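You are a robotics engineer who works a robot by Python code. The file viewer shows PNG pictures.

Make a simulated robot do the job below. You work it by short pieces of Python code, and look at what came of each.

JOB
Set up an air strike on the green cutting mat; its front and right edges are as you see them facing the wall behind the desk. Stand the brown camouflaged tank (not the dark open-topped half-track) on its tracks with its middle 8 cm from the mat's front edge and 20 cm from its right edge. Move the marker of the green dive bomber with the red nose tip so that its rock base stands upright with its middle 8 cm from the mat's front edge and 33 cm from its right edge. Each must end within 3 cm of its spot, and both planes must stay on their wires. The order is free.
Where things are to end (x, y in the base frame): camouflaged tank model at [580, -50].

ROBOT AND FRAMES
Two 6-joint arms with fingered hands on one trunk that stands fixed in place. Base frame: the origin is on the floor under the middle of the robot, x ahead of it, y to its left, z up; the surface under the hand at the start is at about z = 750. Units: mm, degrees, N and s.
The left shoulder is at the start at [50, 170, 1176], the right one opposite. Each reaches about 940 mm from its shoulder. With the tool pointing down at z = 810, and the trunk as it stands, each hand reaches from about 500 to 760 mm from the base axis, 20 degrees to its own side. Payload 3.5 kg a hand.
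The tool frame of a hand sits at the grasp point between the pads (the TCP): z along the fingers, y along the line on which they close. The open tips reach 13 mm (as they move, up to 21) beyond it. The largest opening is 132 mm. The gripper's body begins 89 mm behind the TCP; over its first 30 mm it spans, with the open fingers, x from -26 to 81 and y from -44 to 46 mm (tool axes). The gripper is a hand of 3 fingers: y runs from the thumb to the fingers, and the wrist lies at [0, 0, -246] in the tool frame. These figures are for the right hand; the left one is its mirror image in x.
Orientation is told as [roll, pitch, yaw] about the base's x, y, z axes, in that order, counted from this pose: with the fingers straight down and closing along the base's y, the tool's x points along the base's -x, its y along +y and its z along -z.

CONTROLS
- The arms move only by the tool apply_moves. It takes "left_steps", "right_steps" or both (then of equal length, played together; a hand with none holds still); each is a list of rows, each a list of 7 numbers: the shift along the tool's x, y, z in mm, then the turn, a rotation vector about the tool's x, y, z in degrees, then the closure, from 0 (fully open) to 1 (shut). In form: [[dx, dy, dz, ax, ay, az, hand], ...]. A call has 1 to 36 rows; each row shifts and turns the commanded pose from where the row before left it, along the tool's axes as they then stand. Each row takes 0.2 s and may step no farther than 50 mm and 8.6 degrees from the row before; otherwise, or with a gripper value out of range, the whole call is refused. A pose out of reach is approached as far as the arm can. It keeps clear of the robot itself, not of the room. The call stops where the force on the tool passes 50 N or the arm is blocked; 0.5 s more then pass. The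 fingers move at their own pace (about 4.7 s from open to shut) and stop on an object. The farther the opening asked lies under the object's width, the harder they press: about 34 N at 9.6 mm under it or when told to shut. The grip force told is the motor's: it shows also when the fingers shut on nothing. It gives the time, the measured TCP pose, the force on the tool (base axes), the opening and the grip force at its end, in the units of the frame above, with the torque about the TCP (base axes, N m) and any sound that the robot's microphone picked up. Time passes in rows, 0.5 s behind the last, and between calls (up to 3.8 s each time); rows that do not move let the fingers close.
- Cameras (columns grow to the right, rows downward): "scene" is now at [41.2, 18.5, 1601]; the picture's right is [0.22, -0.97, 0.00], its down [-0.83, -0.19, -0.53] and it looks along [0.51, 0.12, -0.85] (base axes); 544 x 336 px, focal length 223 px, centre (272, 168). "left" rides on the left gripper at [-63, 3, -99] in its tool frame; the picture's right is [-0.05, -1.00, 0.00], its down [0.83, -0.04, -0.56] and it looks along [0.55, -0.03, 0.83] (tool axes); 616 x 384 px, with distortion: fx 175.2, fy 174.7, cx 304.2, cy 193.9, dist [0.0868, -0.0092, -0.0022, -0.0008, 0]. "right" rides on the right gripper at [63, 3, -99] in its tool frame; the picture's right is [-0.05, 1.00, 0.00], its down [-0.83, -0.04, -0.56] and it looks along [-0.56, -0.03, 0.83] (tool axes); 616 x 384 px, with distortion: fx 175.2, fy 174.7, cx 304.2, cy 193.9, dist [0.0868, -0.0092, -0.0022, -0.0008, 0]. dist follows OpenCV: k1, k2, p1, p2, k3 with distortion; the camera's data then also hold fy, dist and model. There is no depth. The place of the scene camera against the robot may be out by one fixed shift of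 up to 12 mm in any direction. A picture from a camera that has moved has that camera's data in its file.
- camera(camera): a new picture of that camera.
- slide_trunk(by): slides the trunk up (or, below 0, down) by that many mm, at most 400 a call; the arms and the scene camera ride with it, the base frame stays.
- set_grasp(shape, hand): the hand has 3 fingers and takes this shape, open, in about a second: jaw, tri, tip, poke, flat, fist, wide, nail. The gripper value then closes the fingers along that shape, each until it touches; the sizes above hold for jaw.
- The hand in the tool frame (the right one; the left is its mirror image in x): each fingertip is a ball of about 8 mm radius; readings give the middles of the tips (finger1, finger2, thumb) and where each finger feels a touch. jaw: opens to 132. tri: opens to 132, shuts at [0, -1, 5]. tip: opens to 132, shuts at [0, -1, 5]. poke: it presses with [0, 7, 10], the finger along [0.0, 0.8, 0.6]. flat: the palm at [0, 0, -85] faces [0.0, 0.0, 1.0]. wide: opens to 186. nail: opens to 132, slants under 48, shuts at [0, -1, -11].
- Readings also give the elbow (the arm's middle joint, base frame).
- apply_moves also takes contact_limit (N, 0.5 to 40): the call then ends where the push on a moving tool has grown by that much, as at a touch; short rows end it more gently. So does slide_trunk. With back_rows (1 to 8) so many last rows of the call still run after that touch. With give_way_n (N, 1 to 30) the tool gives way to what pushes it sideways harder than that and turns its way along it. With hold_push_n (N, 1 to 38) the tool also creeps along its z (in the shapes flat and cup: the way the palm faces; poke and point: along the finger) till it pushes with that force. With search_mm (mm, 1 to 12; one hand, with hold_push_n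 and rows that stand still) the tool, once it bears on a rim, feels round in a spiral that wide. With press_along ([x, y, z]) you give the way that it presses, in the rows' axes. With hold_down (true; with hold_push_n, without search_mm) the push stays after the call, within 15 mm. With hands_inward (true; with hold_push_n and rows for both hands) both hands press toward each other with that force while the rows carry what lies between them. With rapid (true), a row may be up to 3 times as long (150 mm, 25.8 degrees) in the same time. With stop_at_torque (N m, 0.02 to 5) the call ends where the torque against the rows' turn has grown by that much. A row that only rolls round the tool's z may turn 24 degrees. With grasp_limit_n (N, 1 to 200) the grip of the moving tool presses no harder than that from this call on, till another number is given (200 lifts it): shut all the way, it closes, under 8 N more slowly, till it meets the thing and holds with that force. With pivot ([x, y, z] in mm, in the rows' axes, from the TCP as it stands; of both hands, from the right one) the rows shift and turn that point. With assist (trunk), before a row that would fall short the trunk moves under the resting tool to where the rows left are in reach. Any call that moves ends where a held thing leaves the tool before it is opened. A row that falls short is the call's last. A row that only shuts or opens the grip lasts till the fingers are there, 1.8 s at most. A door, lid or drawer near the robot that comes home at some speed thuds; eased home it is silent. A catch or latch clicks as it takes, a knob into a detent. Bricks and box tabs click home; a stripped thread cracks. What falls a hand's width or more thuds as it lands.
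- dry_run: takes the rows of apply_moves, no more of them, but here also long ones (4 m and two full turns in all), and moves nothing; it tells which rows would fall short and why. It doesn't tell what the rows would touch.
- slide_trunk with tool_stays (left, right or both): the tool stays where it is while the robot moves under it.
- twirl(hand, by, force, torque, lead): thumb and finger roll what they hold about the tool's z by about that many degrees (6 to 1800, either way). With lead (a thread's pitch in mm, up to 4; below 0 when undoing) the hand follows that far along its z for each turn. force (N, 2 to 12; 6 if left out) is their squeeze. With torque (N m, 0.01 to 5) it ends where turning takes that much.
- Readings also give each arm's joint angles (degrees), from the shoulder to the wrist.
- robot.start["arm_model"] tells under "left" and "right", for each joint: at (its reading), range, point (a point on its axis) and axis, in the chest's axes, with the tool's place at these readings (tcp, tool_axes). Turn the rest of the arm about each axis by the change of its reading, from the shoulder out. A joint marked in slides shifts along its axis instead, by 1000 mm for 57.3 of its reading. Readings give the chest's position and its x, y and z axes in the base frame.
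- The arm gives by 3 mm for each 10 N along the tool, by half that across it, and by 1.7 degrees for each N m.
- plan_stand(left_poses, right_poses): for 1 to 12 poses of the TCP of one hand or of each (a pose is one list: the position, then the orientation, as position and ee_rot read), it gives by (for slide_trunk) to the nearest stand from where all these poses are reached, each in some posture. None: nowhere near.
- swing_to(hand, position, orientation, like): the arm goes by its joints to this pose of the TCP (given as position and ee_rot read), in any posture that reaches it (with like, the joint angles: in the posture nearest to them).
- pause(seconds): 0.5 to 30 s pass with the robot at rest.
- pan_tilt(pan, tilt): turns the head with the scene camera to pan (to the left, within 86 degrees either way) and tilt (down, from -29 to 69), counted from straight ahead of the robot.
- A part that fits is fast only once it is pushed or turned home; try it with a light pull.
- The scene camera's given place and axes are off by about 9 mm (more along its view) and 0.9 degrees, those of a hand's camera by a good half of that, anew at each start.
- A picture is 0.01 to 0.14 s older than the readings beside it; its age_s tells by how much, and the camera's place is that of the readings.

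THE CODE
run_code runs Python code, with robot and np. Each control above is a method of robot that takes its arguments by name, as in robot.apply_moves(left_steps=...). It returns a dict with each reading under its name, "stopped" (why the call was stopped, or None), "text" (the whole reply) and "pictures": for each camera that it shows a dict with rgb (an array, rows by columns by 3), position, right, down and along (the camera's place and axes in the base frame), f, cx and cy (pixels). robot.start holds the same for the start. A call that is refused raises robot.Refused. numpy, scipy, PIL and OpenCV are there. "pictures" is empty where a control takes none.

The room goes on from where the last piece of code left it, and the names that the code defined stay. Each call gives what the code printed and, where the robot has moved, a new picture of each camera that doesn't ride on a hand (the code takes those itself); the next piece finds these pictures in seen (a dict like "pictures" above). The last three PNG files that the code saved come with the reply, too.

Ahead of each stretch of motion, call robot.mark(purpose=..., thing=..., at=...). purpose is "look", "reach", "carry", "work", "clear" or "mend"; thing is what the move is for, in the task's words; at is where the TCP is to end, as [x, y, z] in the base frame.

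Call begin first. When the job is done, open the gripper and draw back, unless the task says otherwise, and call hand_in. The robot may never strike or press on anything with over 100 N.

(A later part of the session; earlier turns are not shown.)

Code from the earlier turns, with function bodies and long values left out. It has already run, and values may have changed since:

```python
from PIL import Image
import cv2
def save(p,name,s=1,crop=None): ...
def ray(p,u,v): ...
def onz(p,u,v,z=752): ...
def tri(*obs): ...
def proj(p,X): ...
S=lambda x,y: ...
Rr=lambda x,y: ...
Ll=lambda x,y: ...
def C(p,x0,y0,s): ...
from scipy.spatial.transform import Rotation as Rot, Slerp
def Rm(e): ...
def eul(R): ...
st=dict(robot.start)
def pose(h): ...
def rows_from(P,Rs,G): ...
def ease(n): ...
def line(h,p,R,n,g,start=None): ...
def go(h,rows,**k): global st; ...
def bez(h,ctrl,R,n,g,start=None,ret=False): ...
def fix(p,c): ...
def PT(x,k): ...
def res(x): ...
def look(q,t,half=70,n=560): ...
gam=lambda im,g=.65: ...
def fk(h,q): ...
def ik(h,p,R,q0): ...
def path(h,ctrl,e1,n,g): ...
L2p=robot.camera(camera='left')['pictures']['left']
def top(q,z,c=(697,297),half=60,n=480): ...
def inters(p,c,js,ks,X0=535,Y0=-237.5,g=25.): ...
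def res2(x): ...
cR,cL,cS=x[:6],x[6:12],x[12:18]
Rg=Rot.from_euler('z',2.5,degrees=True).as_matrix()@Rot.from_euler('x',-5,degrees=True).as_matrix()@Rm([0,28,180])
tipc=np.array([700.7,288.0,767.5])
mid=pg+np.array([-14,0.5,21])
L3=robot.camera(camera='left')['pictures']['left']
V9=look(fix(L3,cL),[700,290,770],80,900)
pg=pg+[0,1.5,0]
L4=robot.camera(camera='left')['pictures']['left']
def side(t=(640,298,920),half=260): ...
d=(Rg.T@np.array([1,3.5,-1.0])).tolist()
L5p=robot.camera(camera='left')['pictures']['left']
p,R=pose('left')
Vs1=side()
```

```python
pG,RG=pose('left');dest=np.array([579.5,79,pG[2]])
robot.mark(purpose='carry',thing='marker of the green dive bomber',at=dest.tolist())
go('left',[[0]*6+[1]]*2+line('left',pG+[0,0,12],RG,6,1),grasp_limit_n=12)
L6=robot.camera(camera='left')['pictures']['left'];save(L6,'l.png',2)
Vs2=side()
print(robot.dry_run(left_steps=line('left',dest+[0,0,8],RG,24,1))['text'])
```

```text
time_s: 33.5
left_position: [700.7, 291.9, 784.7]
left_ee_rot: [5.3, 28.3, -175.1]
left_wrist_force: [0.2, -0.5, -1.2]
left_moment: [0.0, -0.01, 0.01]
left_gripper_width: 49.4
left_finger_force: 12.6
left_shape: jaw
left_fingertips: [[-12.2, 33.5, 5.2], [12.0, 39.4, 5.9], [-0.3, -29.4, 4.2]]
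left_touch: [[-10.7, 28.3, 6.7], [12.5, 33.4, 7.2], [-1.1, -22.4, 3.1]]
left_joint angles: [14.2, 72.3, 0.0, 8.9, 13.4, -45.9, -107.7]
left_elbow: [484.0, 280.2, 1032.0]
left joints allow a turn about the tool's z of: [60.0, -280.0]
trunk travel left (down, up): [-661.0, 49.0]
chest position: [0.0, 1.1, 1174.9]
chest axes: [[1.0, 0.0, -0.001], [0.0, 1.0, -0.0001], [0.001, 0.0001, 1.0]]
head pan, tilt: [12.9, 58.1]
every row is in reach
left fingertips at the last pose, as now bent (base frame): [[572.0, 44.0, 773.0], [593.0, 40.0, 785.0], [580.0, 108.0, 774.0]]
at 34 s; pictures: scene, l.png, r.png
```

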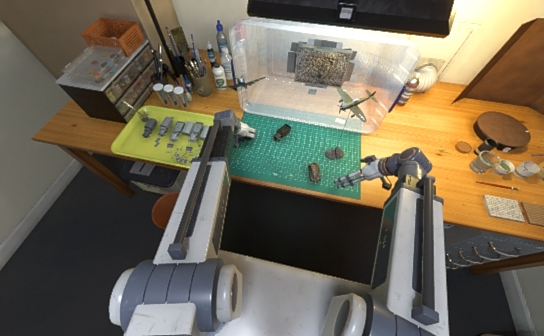

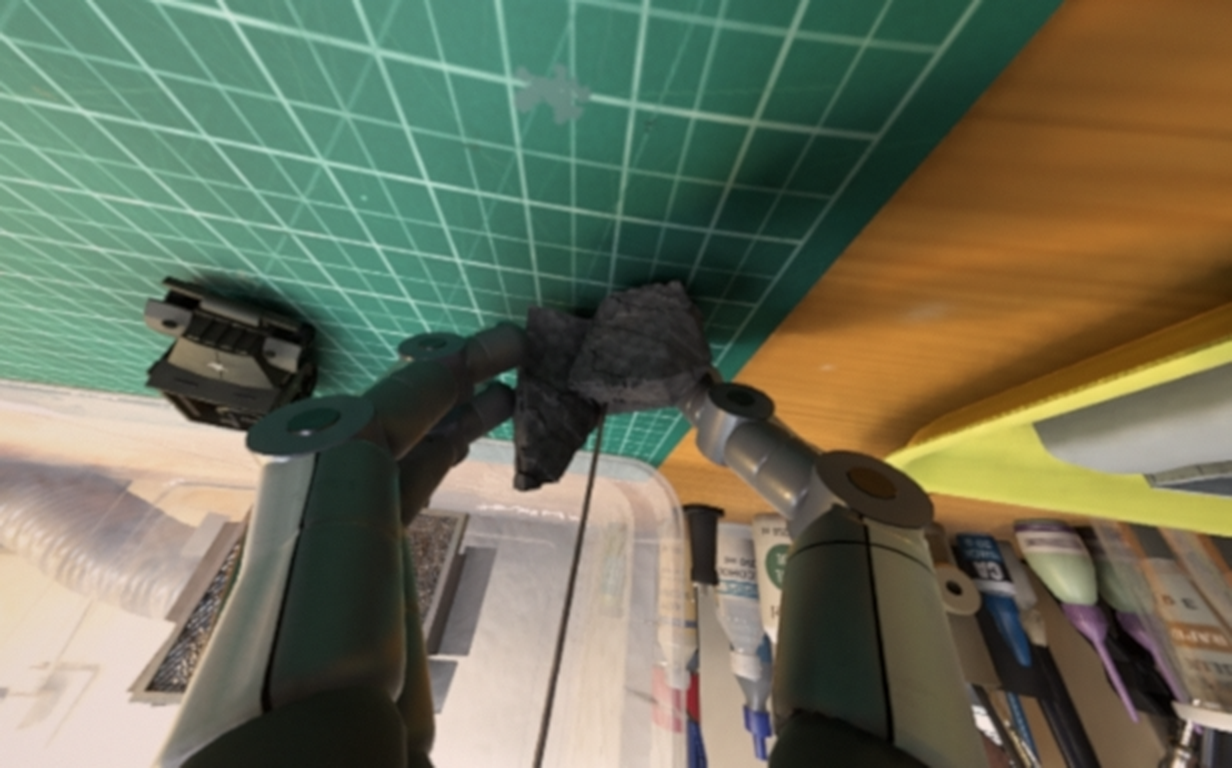

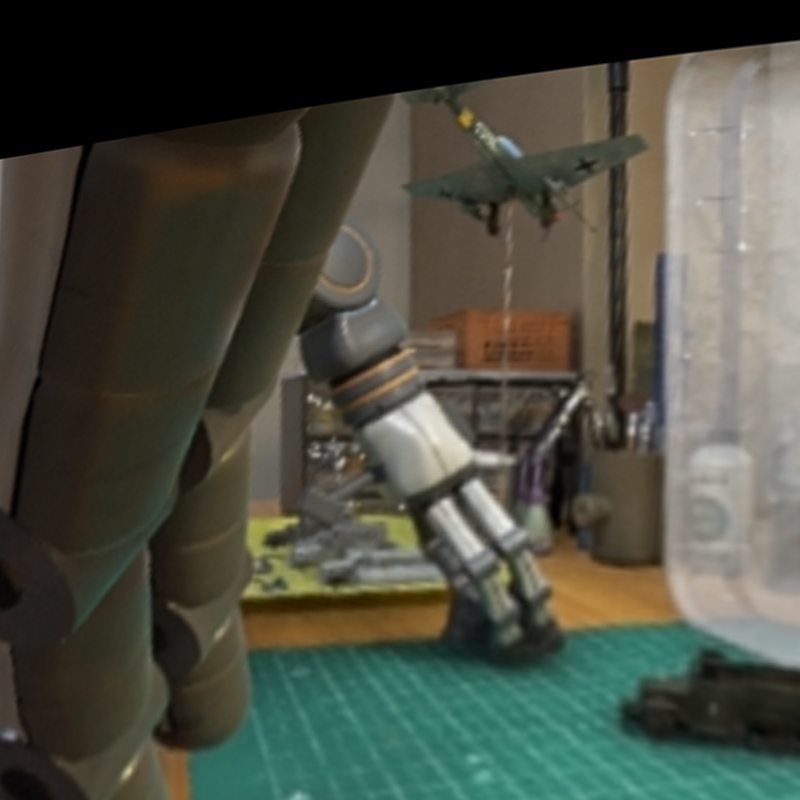

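```python
def nrm(a,b):
    n=np.cross(ray(*a)[1],ray(*b)[1]);return n/np.linalg.norm(n)
def wdir(n1,n2):
    w=np.cross(n1,n2);w/=np.linalg.norm(w);return w*np.sign(w[2])
a=C(fix(L5p,cL),0,0,2);b=C(fix(L6,cL),0,0,2)
w0=wdir(nrm(a(609,410),a(568,766)),nrm((Vs1,494,250),(Vs1,493,440)))
w1=wdir(nrm(b(602,412),b(538,766)),nrm((Vs2,510,215),(Vs2,503,435)))
print(np.degrees(w0),np.degrees(w1))
Image.fromarray(np.hstack([gam(look(fix(L5p,cL),[700,290,770],70,650)['rgb'],.6),gam(look(fix(L6,cL),[700.8,290,783],70,650)['rgb'],.6)])).save('v.png')
L6b=robot.camera(camera='left');print(L6b['text']);save(L6b['pictures']['left'],'l.png',2)
```

```text
[ 0.5  0.4 57.3] [ 1.  -2.4 57.2]
taken
at 34 s; pictures: v.png, l.png
```

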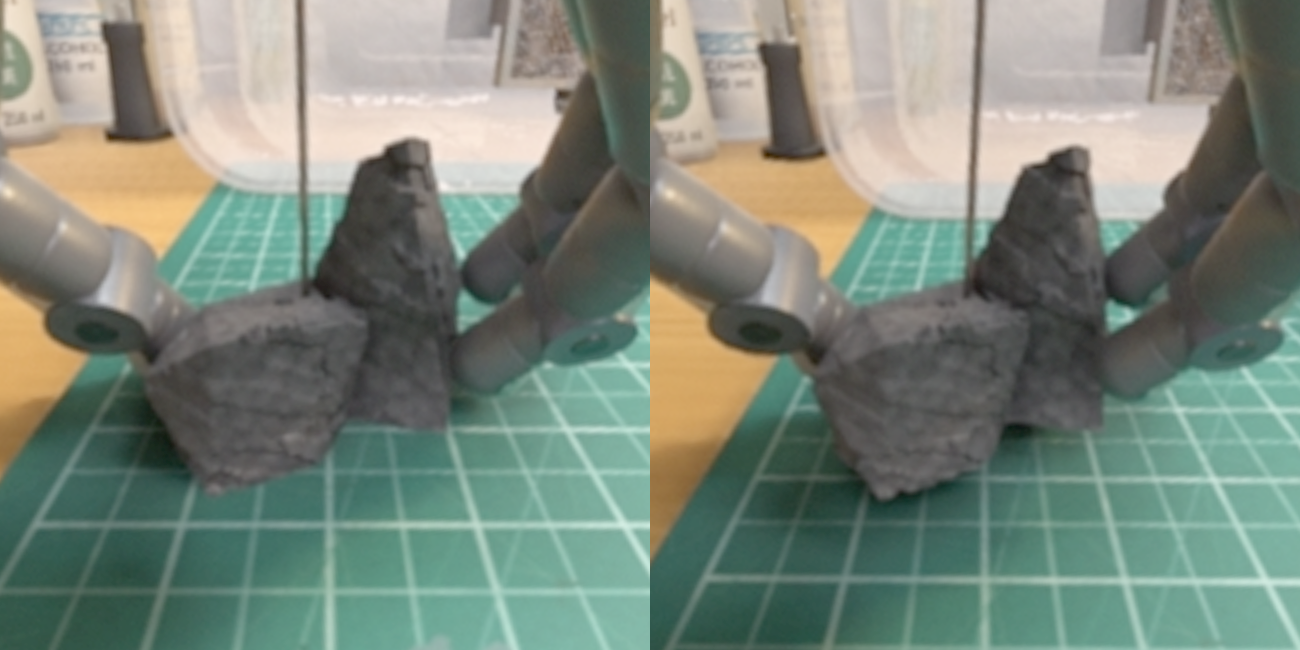

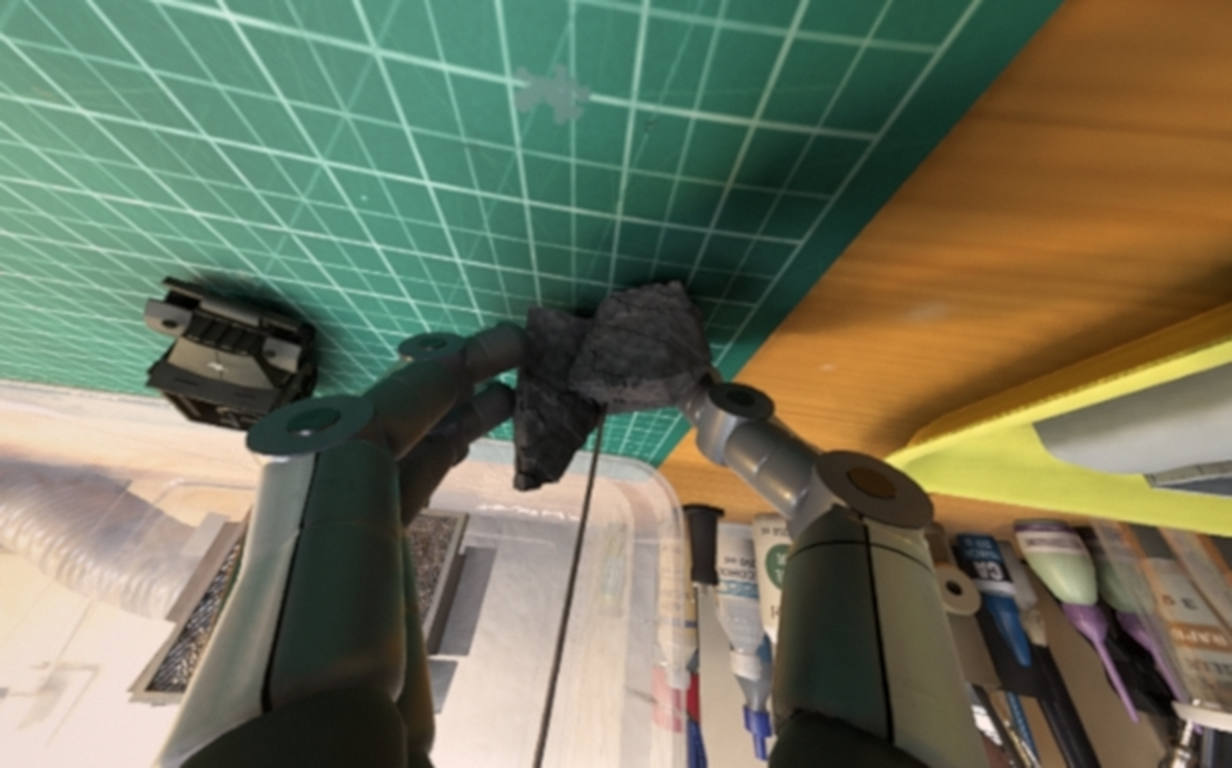

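```python
p,R=pose('left');Rd=Rot.from_rotvec(np.cross(w1,w0)).as_matrix()@R
dest=np.array([580,80,pG[2]]);hov=dest+[0,0,7]
go('left',bez('left',[[622,198,798],hov],Rd,24,1))
L7=robot.camera(camera='left')['pictures']['left'];save(L7,'l.png',2)
Vs3=side((580,80,880),200)
```

```text
time_s: 38.6
left_position: [579.8, 79.3, 778.7]
left_ee_rot: [8.9, 28.6, -173.4]
left_wrist_force: [-0.7, -0.1, -1.3]
left_moment: [0.02, 0.01, 0.0]
left_gripper_width: 49.3
left_finger_force: 11.6
left_shape: jaw
left_fingertips: [[-12.2, 33.5, 5.2], [12.0, 39.4, 5.9], [-0.3, -29.4, 4.2]]
left_touch: [[-9.8, 28.3, 7.5], [13.3, 35.0, 7.5], [-1.2, -23.0, 3.3]]
left_joint angles: [-9.1, 66.2, 0.0, 1.8, 2.1, -36.5, -77.9]
left_elbow: [366.7, 119.1, 1033.2]
left joints allow a turn about the tool's z of: [90.0, -250.0]
trunk travel left (down, up): [-661.0, 49.0]
chest position: [-0.2, 0.8, 1174.9]
chest axes: [[1.0, 0.0, -0.0008], [0.0, 1.0, 0.0002], [0.0008, -0.0002, 1.0]]
head pan, tilt: [12.9, 58.1]
at 39 s; pictures: scene, l.png, r.png
```

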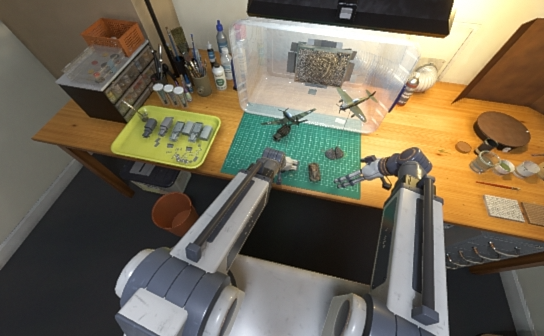

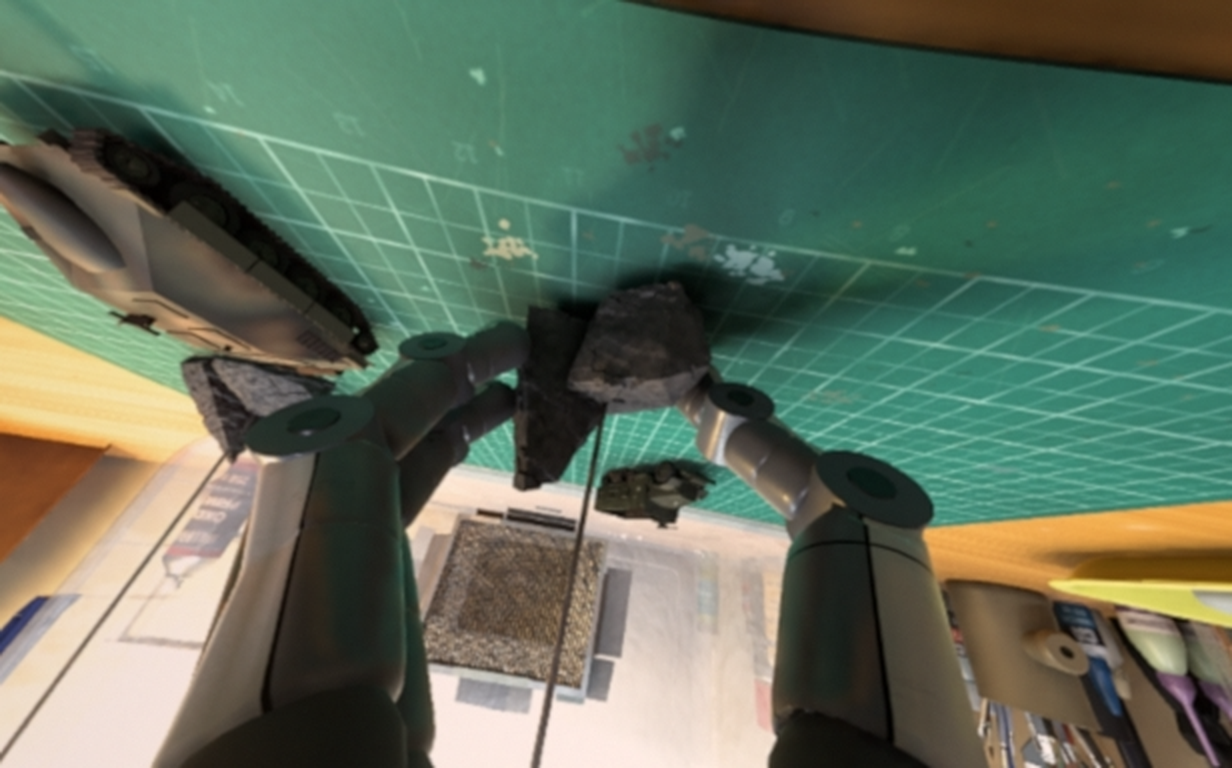

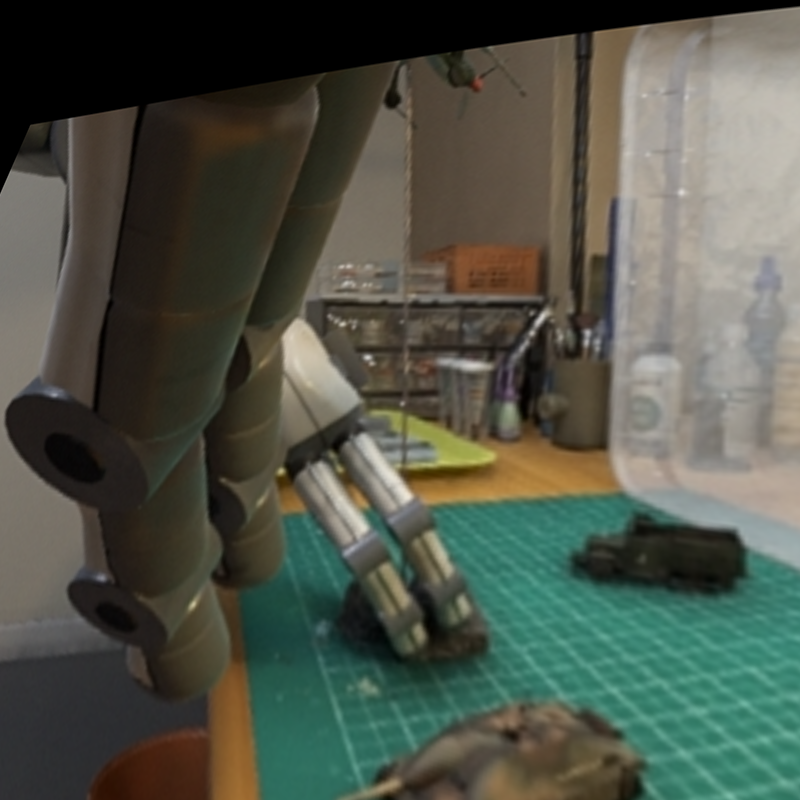

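```python
b=C(fix(L7,cL),0,0,2)
print(np.degrees(wdir(nrm(b(602,412),b(537,766)),nrm((Vs3,409,80),(Vs3,404,460)))))
dn=lambda z:(Rd.T@np.array([0,0,-z])).tolist()+[0,0,0,1]
go('left',[dn(z) for z in (1.5,1.5,1.5,1,1,.8,.7,.5)],contact_limit=3)
L8=robot.camera(camera='left')['pictures']['left'];save(L8,'l.png',2)
p,R=pose('left');print(p+np.array(st['left_fingertips'])@R.T)
Vs4=side((580,80,880),200)
```

```text
[ 0.9  0.6 57.3]
time_s: 40.9
left_position: [579.0, 79.0, 772.4]
left_ee_rot: [8.9, 28.6, -173.3]
left_wrist_force: [-0.2, 0.1, -1.6]
left_moment: [0.01, 0.02, 0.01]
left_gripper_width: 49.2
left_finger_force: 11.6
left_shape: jaw
left_fingertips: [[-12.2, 33.5, 5.2], [12.5, 38.6, 4.8], [-0.3, -29.4, 4.2]]
left_touch: [[-10.0, 27.6, 6.4], [13.1, 34.1, 7.2], [-1.3, -23.3, 3.2]]
left_joint angles: [-9.1, 65.5, 0.0, 2.0, 2.1, -35.7, -77.8]
left_elbow: [369.6, 120.3, 1028.0]
left joints allow a turn about the tool's z of: [90.0, -250.0]
trunk travel left (down, up): [-661.0, 49.0]
chest position: [-0.2, 0.8, 1174.9]
chest axes: [[1.0, 0.0, -0.0008], [0.0, 1.0, 0.0002], [0.0008, -0.0002, 1.0]]
head pan, tilt: [12.9, 58.1]
stopped in row 8 (left hand): the force on the tool changed by as much as was asked; the commanded pose now lies on the row's line, as far along as the tool got
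[[572.3  44.1 766.6]
 [593.9  41.6 779.5]
 [579.6 107.7 764.6]]
at 41 s; pictures: scene, l.png, r.png
```

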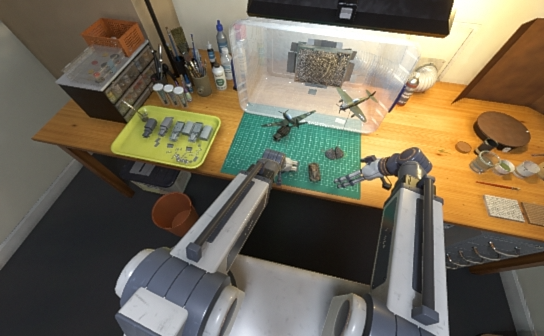

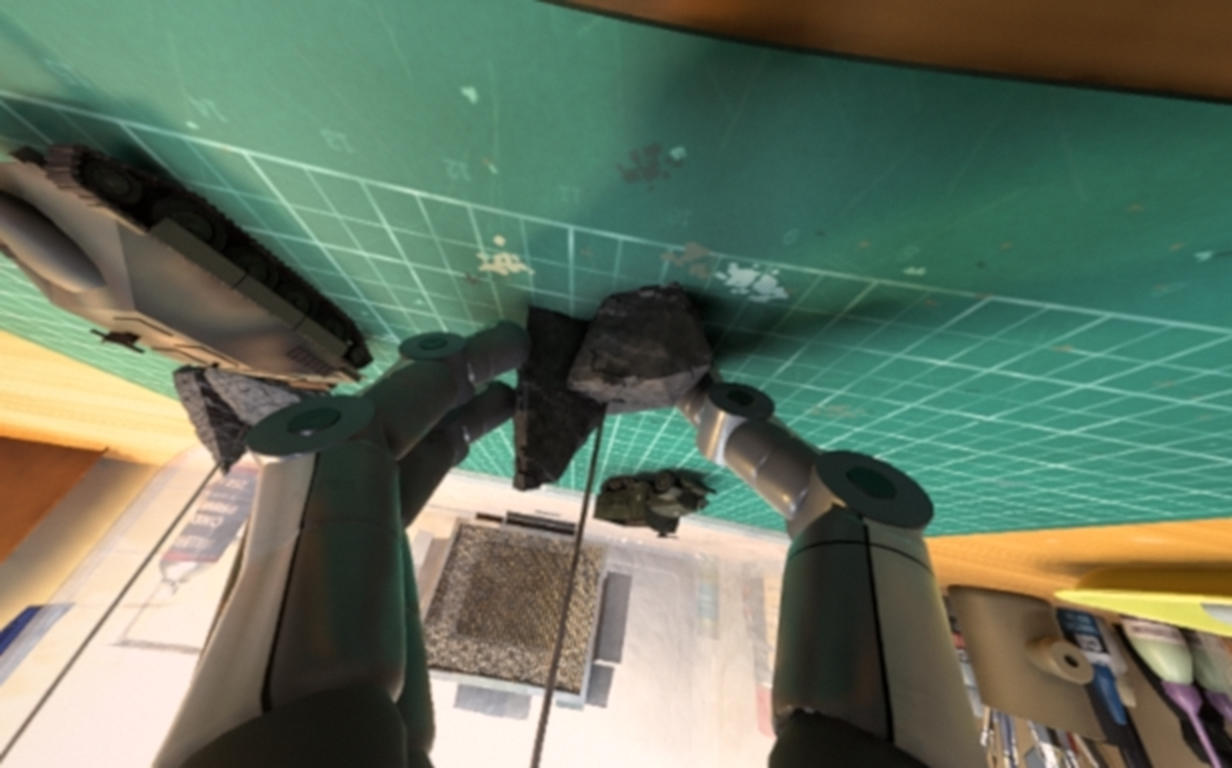

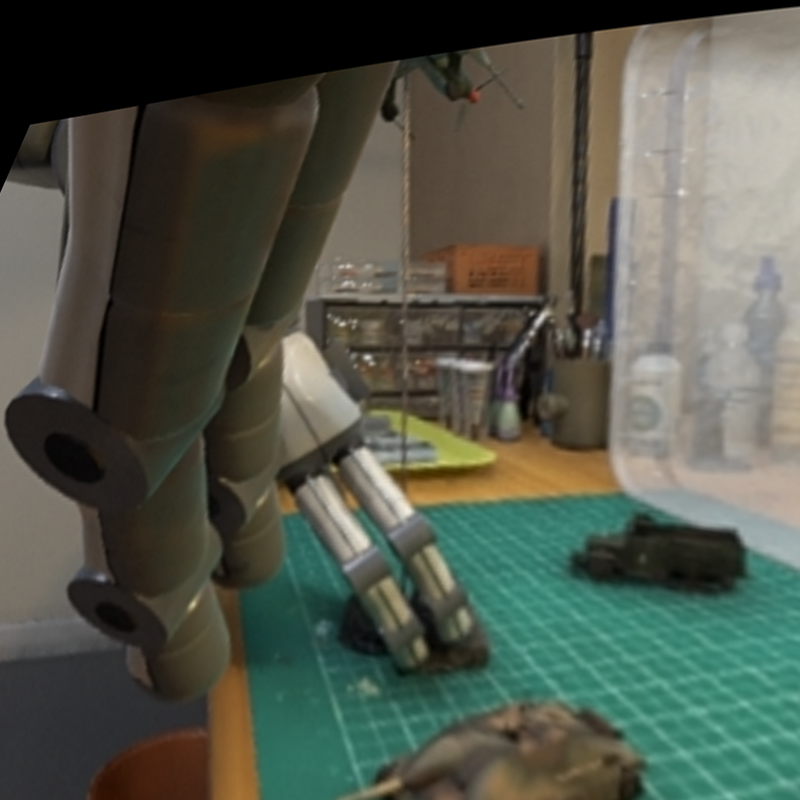

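```python
go('left',[dn(0.6),[0]*6+[1],[0]*6+[1]],grasp_limit_n=4)
p,R=pose('left')
if st['left_mean force'][2]>-0.7 if 'left_mean force' in st else True:
    robot.mark(purpose='clear',thing='marker of the green dive bomber',at=p.tolist())
    go('left',[[0]*6+[0.35]])
L9=robot.camera(camera='left')['pictures']['left'];save(L9,'l.png',2)
Vs5=side((580,80,880),200)
```

```text
time_s: 41.9
left_position: [579.0, 79.2, 772.4]
left_ee_rot: [9.0, 28.6, -173.3]
left_wrist_force: [-0.4, -1.0, 0.7]
left_mean force: [0.38, -0.4, 0.72]
left_moment: [0.02, -0.03, -0.04]
left_gripper_width: 50.0
left_finger_force: 4.6
left_shape: jaw
left_fingertips: [[-12.2, 33.5, 5.2], [11.9, 40.8, 5.1], [-0.4, -30.0, 4.0]]
left_touch: [[-9.7, 27.3, 7.5], [12.8, 34.5, 7.7], [-1.7, -23.0, 4.3]]
left_joint angles: [-9.1, 65.5, 0.0, 2.0, 2.2, -35.7, -77.9]
left_elbow: [368.6, 117.1, 1028.8]
left joints allow a turn about the tool's z of: [90.0, -250.0]
trunk travel left (down, up): [-661.0, 49.0]
chest position: [-0.3, 0.7, 1175.0]
chest axes: [[1.0, 0.0, -0.0007], [0.0, 1.0, 0.0003], [0.0007, -0.0003, 1.0]]
head pan, tilt: [12.9, 58.1]
time_s: 43.4
left_position: [578.6, 77.9, 773.7]
left_ee_rot: [8.4, 28.7, -173.7]
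left_wrist_force: [1.2, -0.5, 6.5]
left_mean force: [-0.01, -1.07, 4.12]
left_moment: [0.41, 0.02, -0.01]
left_gripper_width: 90.2
left_finger_force: 0.1
left_shape: jaw
left_fingertips: [[-12.2, 49.2, 6.3], [12.5, 51.2, 5.4], [0.9, -63.3, 3.0]]
left_touch: [-, -, [-5.2, -69.3, 10.5]]
left_joint angles: [-9.4, 65.6, 0.0, 2.0, 1.2, -35.8, -77.1]
left_elbow: [370.1, 116.3, 1028.2]
left joints allow a turn about the tool's z of: [90.0, -250.0]
trunk travel left (down, up): [-661.0, 49.0]
chest position: [0.3, -0.9, 1176.4]
chest axes: [[1.0, 0.0, -0.0004], [0.0, 1.0, 0.0004], [0.0004, -0.0004, 1.0]]
head pan, tilt: [12.9, 58.1]
at 43 s; pictures: scene, l.png, r.png
```

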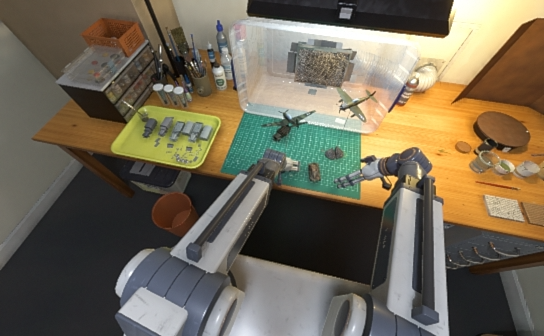

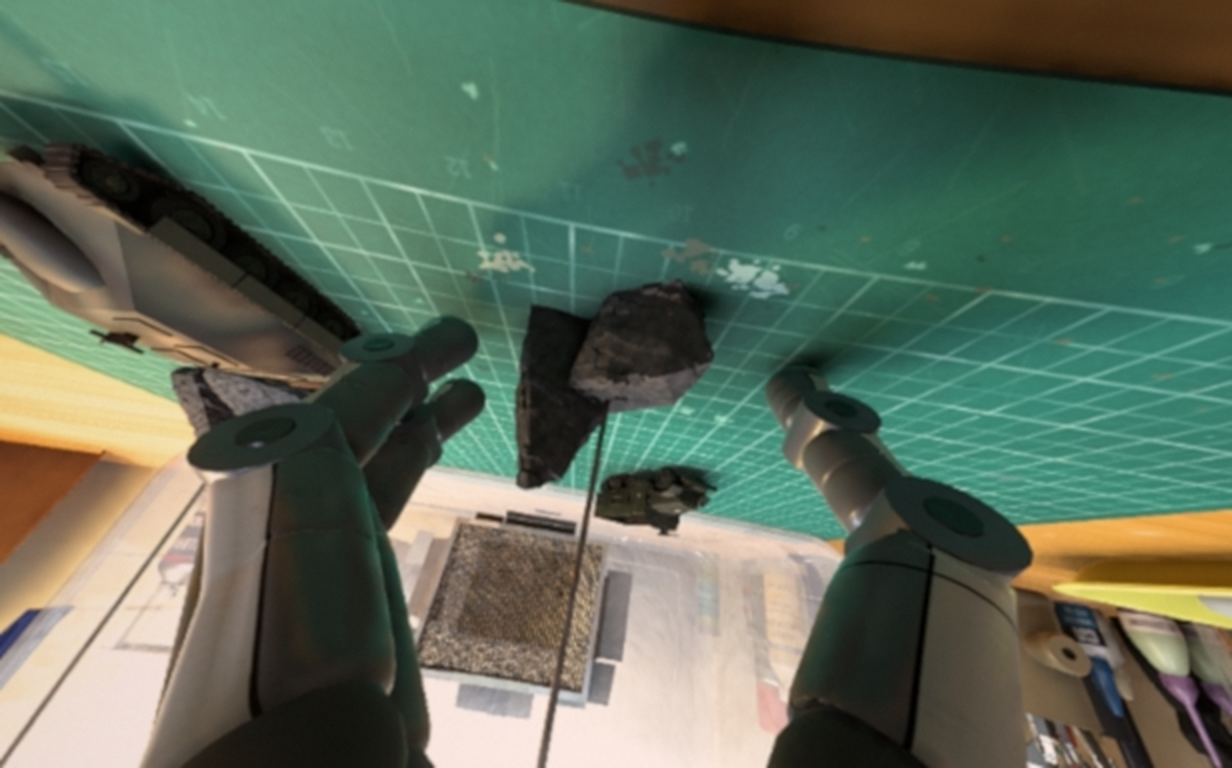

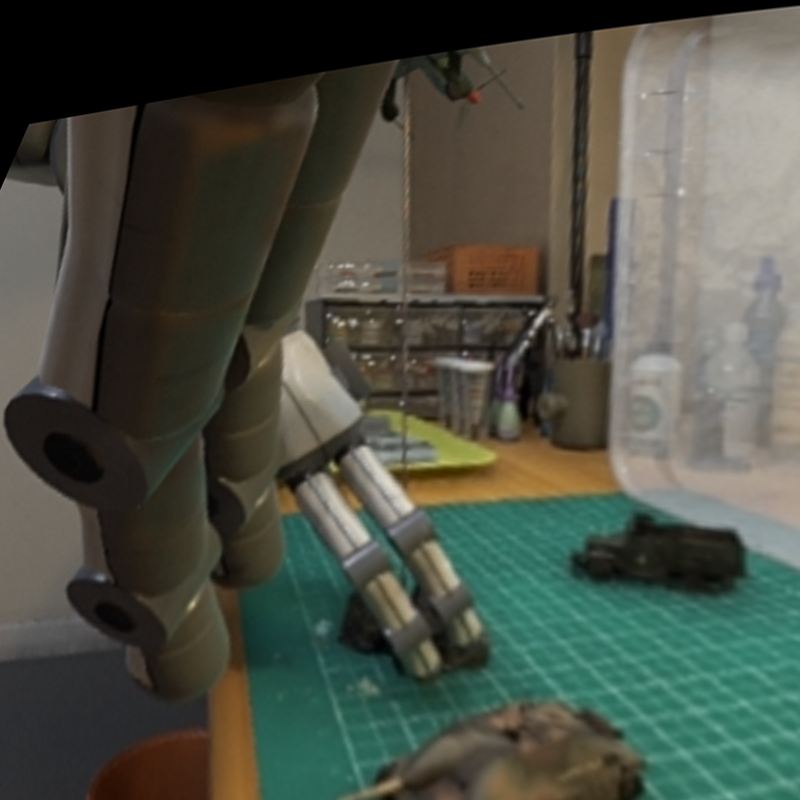

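```python
sc=fix(seen['scene'],cS)
Image.fromarray(np.hstack([top(sc,z,(580,80),140,600) for z in (1058,1100)])).save('t.png')
p,R=pose('left');q=np.array([490,270,800.]);Rq=Rm([0,12,-176])
rowsC,P,Rs=bez('left',[p+[-50,0,48],[480,70,795],q],Rq,16,0.35,ret=True)
for a,b in zip(P,Rs):
    w=a-246*b[:,2];print(a,w,round(np.linalg.norm(w-[49,171,1176])),'f2',a+b@[12,51,5],'cam',a+b@[-81,0,-89])
print(robot.dry_run(left_steps=rowsC)['text'])
```

```text
[578.6  77.9 773.7] [458.5 100.8 987.2] 456 f2 [593.5  28.  781.7] cam [464.5  78.4 812. ]
[576.9  77.9 775.3] [457.5 100.5 989.2] 455 f2 [591.8  28.  783.1] cam [463.   78.3 814. ]
[572.2  77.9 779.5] [454.8  99.7 994.6] 450 f2 [587.2  28.  787. ] cam [458.6  78.1 819.3]
[564.8  77.9 785.2] [ 450.7   98.4 1002.1] 444 f2 [580.   28.  792.2] cam [451.9  77.8 826.7]
[555.5  78.1 791.1] [ 445.6   97.1 1010.4] 436 f2 [570.8  28.2 797.5] cam [443.3  77.7 834.8]
[544.7  79.3 796.4] [ 439.9   96.3 1018.2] 428 f2 [560.2  29.3 802. ] cam [433.6  78.4 842.6]
[533.4  82.4 800.2] [ 434.2   97.1 1024.8] 420 f2 [549.   32.3 804.9] cam [423.5  80.9 849.2]
[522.1  88.5 802.4] [ 429.1  100.9 1029.7] 413 f2 [538.   38.5 806.2] cam [413.6  86.4 854.3]
[511.8  99.  803. ] [ 425.2  108.9 1033. ] 407 f2 [527.8  48.9 805.8] cam [404.8  96.2 858. ]
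[503.  114.6 802.5] [ 422.9  122.1 1034.9] 403 f2 [519.1  64.5 804.3] cam [397.6 111.2 860.4]
[496.3 135.8 801.4] [ 422.5  140.8 1036. ] 400 f2 [512.5  85.7 802.3] cam [392.5 131.6 862.2]
[491.8 161.7 800.3] [ 424.   164.4 1036.8] 400 f2 [508.  111.6 800.3] cam [389.6 156.9 863.7]
[489.4 190.7 799.6] [ 427.1  191.3 1037.5] 403 f2 [505.7 140.6 798.8] cam [388.7 185.2 865.2]
[488.7 219.8 799.3] [ 431.   218.7 1038.5] 409 f2 [505.  169.7 797.9] cam [389.3 213.8 866.9]
[489.  245.4 799.5] [ 434.9  243.  1039.5] 416 f2 [505.3 195.4 797.6] cam [390.6 238.9 868.5]
[489.7 263.3 799.8] [ 437.8  260.1 1040.3] 421 f2 [506.  213.4 797.6] cam [392.  256.6 869.7]
[490. 270. 800.] [ 439.   266.4 1040.6] 424 f2 [506.3 220.  797.6] cam [392.5 263.2 870.2]
left hand would fall short: row 6, 7, 8, 9 (row 6: joint 3 at its end (1 is at the shoulder); short by 6.0 mm and 0.0 degrees; another posture of the arm reaches the last pose; with assist the robot looks for a place from which the rows are in reach)
left fingertips at the last pose, as now bent (base frame): [[484.0, 222.0, 789.0], [507.0, 222.0, 794.0], [487.0, 335.0, 793.0]]
at 43 s; pictures: scene, t.png
```

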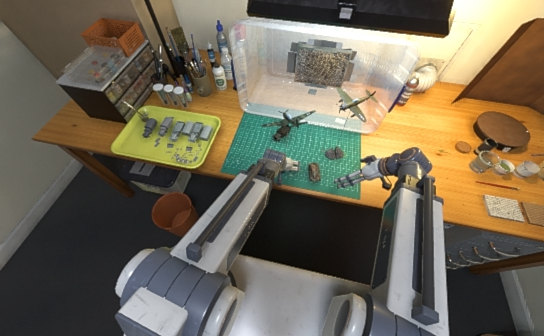

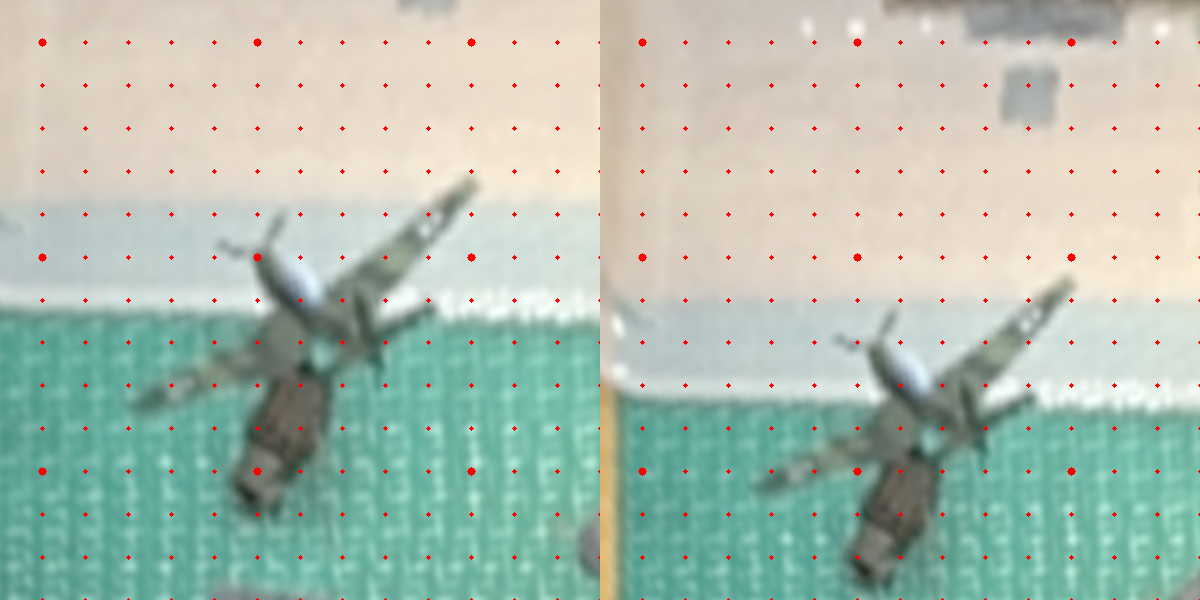

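```python
q=np.array([490,260,800.]);Rq=Rm([0,9,-176])
_,P,_=bez('left',[p+[-50,0,44],[482,70,788],q],Rq,16,0.35,ret=True)
k=np.clip((p[0]-np.array(P)[:,0])/(p[0]-490),0,1)**1.4
Rs=Slerp([0,1],Rot.from_matrix([R,Rq]))(k).as_matrix()
rowsC=rows_from(P,Rs,[0.35]*17);mn=1e9
for a,b in zip(P,Rs):
    w=a-246*b[:,2];cl=min(np.linalg.norm(w-t) for t in ([526,157,1058],[508,68,1100],[505,42,1100]));mn=min(mn,cl)
    print(a,w,round(np.linalg.norm(w-[49,171,1176])),round(cl),'f2',a+b@[12,51,5])
d=robot.dry_run(left_steps=rowsC)['text'];print(d)
if d.startswith('every row') and mn>72:
    robot.mark(purpose='clear',thing='marker of the green dive bomber',at=q.tolist())
    go('left',rowsC)
    L10=robot.camera(camera='left')['pictures']['left'];save(L10,'l.png',2)
    R10=robot.camera(camera='right')['pictures']['right'];Image.fromarray(look(fix(R10,cR),(620,20,850),260,900)['rgb']).save('r.png')
```

```text
[578.6  77.9 773.7] [458.5 100.8 987.2] 456 113 f2 [593.5  28.  781.7]
[576.9  77.9 775.2] [457.1 100.7 988.8] 454 113 f2 [591.8  28.  783.1]
[572.2  77.9 779. ] [454.  100.2 993.6] 450 112 f2 [587.1  28.  786.7]
[564.9  77.9 784.1] [ 450.4   99.  1000.8] 444 111 f2 [580.   28.  791.3]
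[555.6  78.1 789.4] [ 447.1   97.3 1009.3] 438 110 f2 [570.9  28.2 795.7]
[545.   79.2 793.9] [ 444.8   95.8 1017.9] 433 107 f2 [560.6  29.2 799. ]
[533.8  82.  797. ] [ 443.8   95.4 1025.6] 429 102 f2 [549.6  32.  800.8]
[522.7  87.8 798.6] [ 444.2   97.6 1031.5] 427 98 f2 [538.8  37.8 800.8]
[512.5  97.7 798.9] [ 445.5  103.9 1035.5] 426 97 f2 [528.7  47.6 799.5]
[503.9 112.5 798.3] [ 447.3  115.5 1037.7] 425 91 f2 [520.1  62.5 797.6]
[497.2 132.6 797.5] [ 449.2  132.8 1038.8] 425 83 f2 [513.4  82.5 795.7]
[492.6 157.2 796.9] [ 450.7  155.6 1039.3] 425 78 f2 [508.8 107.2 794.3]
[490.1 184.6 797. ] [ 451.6  182.  1039.9] 425 81 f2 [506.2 134.7 793.9]
[489.1 212.3 797.7] [ 450.8  209.6 1040.6] 426 93 f2 [505.3 162.3 794.6]
[489.3 236.6 798.7] [ 450.9  233.9 1041.6] 428 109 f2 [505.4 186.6 795.6]
[489.8 253.7 799.6] [ 451.4  251.  1042.6] 431 121 f2 [505.9 203.7 796.6]
[490. 260. 800.] [ 451.6  257.3 1043. ] 433 126 f2 [506.2 210.  796.9]
every row is in reach
left fingertips at the last pose, as now bent (base frame): [[483.0, 212.0, 789.0], [507.0, 212.0, 794.0], [487.0, 325.0, 793.0]]
time_s: 47.1
left_position: [491.8, 262.7, 797.5]
left_ee_rot: [0.5, 8.8, -176.2]
left_wrist_force: [0.1, -0.8, 0.5]
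left_moment: [-0.01, -0.01, 0.01]
left_gripper_width: 86.1
left_finger_force: 0.1
left_shape: jaw
left_fingertips: [[-12.7, 50.8, 5.9], [12.5, 51.2, 5.4], [0.0, -51.8, 3.7]]
left_joint angles: [12.9, 71.9, 0.0, 0.8, 2.1, -63.2, -99.9]
left_elbow: [355.4, 241.2, 1070.7]
left joints allow a turn about the tool's z of: [70.0, -270.0]
trunk travel left (down, up): [-661.0, 49.0]
chest position: [0.7, -0.4, 1176.4]
chest axes: [[1.0, 0.0, -0.0007], [0.0, 1.0, 0.0], [0.0007, 0.0, 1.0]]
head pan, tilt: [12.9, 58.1]
at 47 s; pictures: scene, l.png, r.png
```

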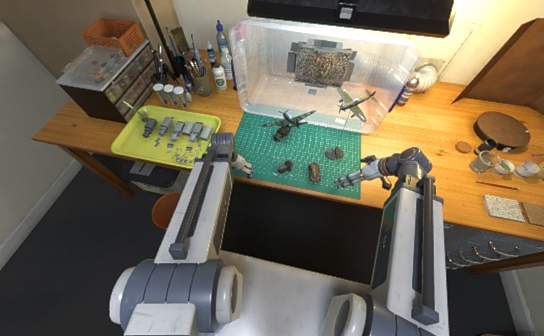

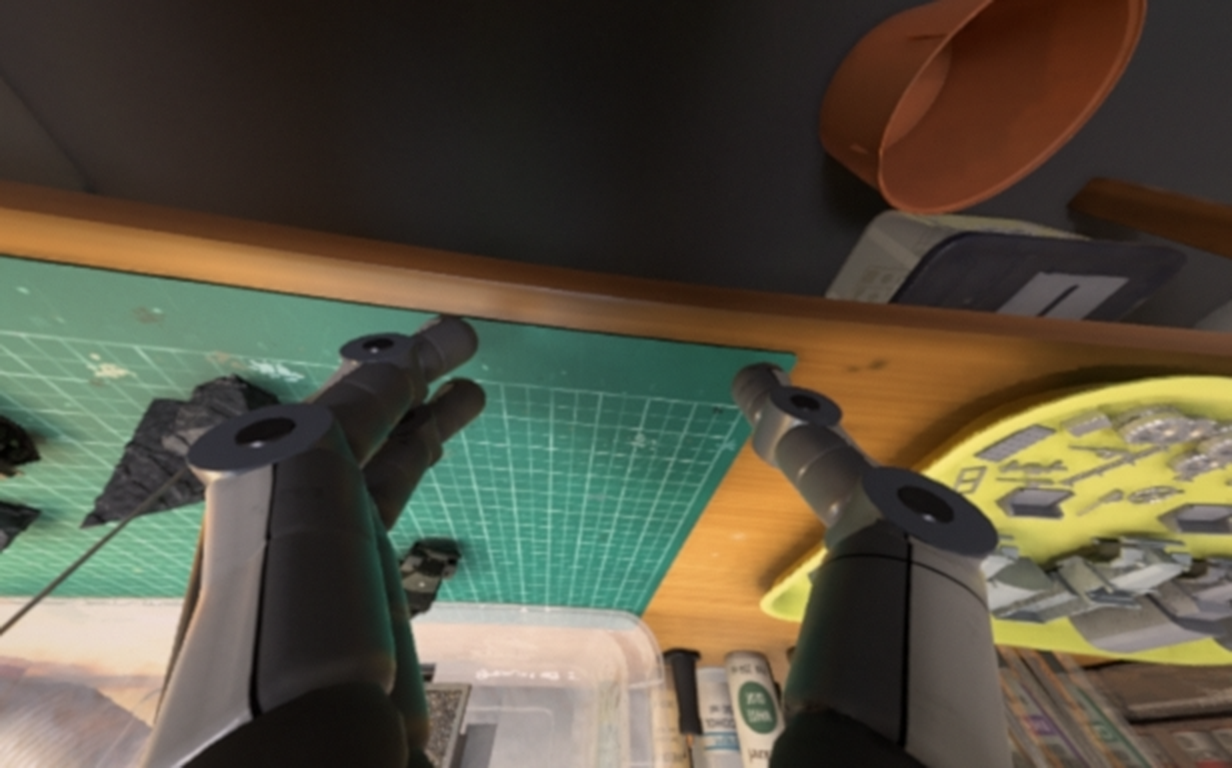

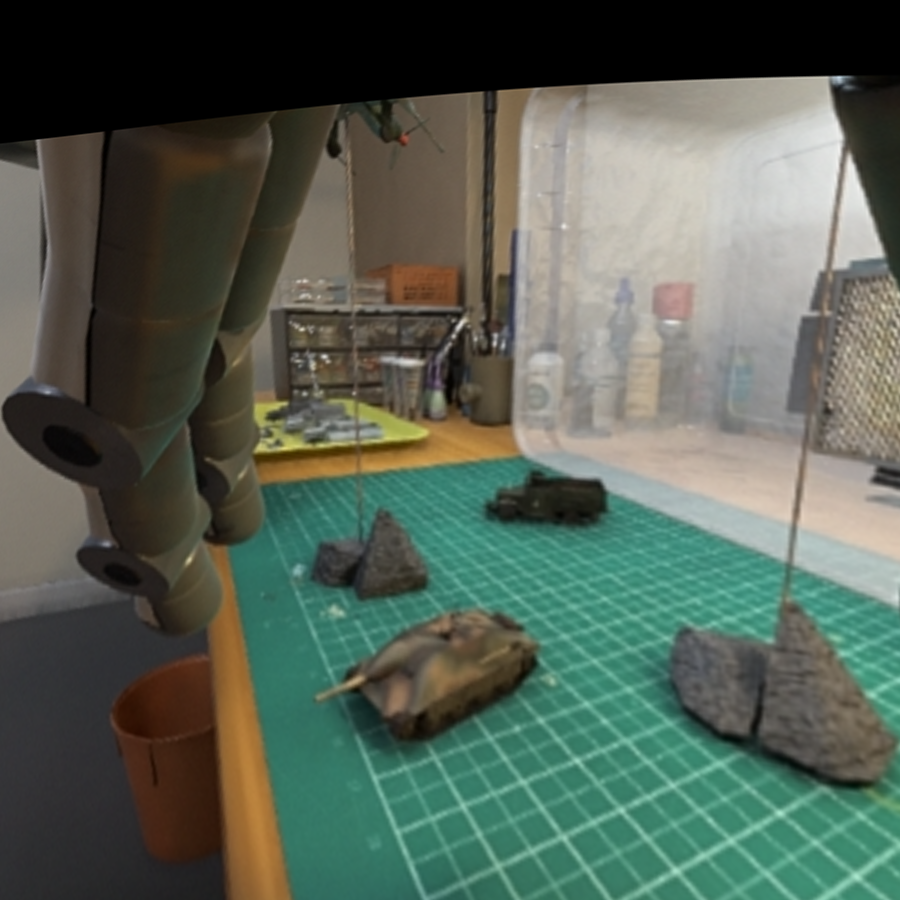

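```python
sc=fix(robot.camera(camera='scene')['pictures']['scene'],cS)
im=np.array(Image.fromarray(sc['rgb']).crop((210,70,390,210)).resize((1260,980),Image.LANCZOS))
for c in ((580,-50),(580,80)):
    a=np.linspace(0,2*np.pi,50);X=np.stack([c[0]+30*np.cos(a),c[1]+30*np.sin(a),np.full(50,768.)],1)
    px=lambda X:((proj(sc,X)-[210,70]+.5)*7).astype(np.int32)
    cv2.polylines(im,[px(X)],True,(255,0,0),1);cv2.circle(im,tuple(int(v) for v in px([*c,768])[0]),3,(255,0,0),-1)
Image.fromarray(im).save('s.png')
from scipy.ndimage import label
rgb=sc['rgb'].astype(int);lab,_=label(rgb[...,1]-rgb[...,0]<28)
for n,(u,v) in dict(tank=(314,172),base=(286,166)).items():
    vv,uu=np.nonzero(lab==lab[v,u]);X=onz(sc,uu.mean(),vv.mean(),768);print(n,len(uu),X,'from front',round(X[0]-501.5),'from right',round(X[1]+251.7))
```

```text
tank 207 [577.2 -52.1 768. ] from front 76 from right 200
base 129 [580.2  74.6 768. ] from front 79 from right 326
at 47 s; pictures: s.png
```

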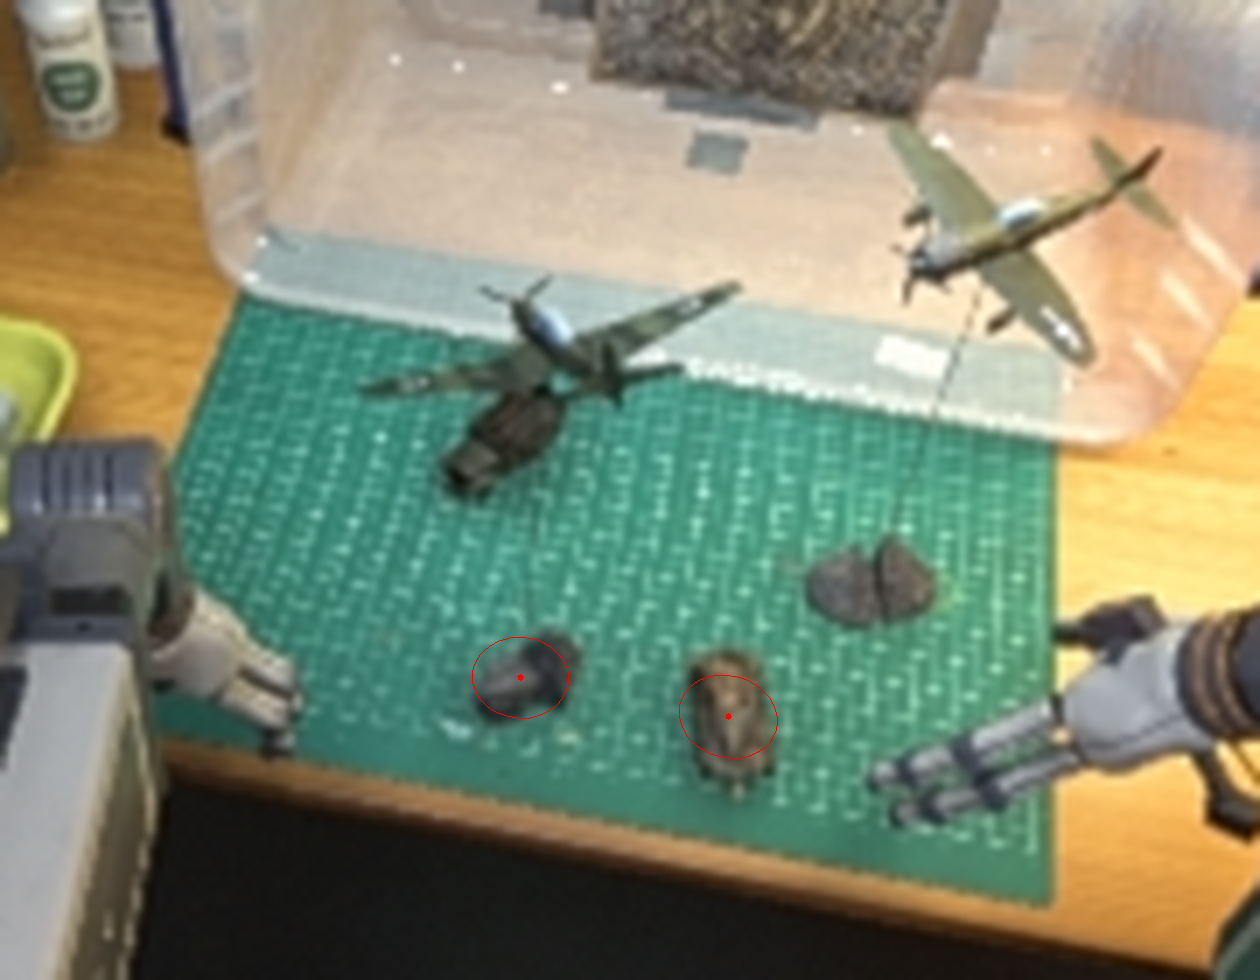

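Request:
hand_in()

```text
Handed in.
```

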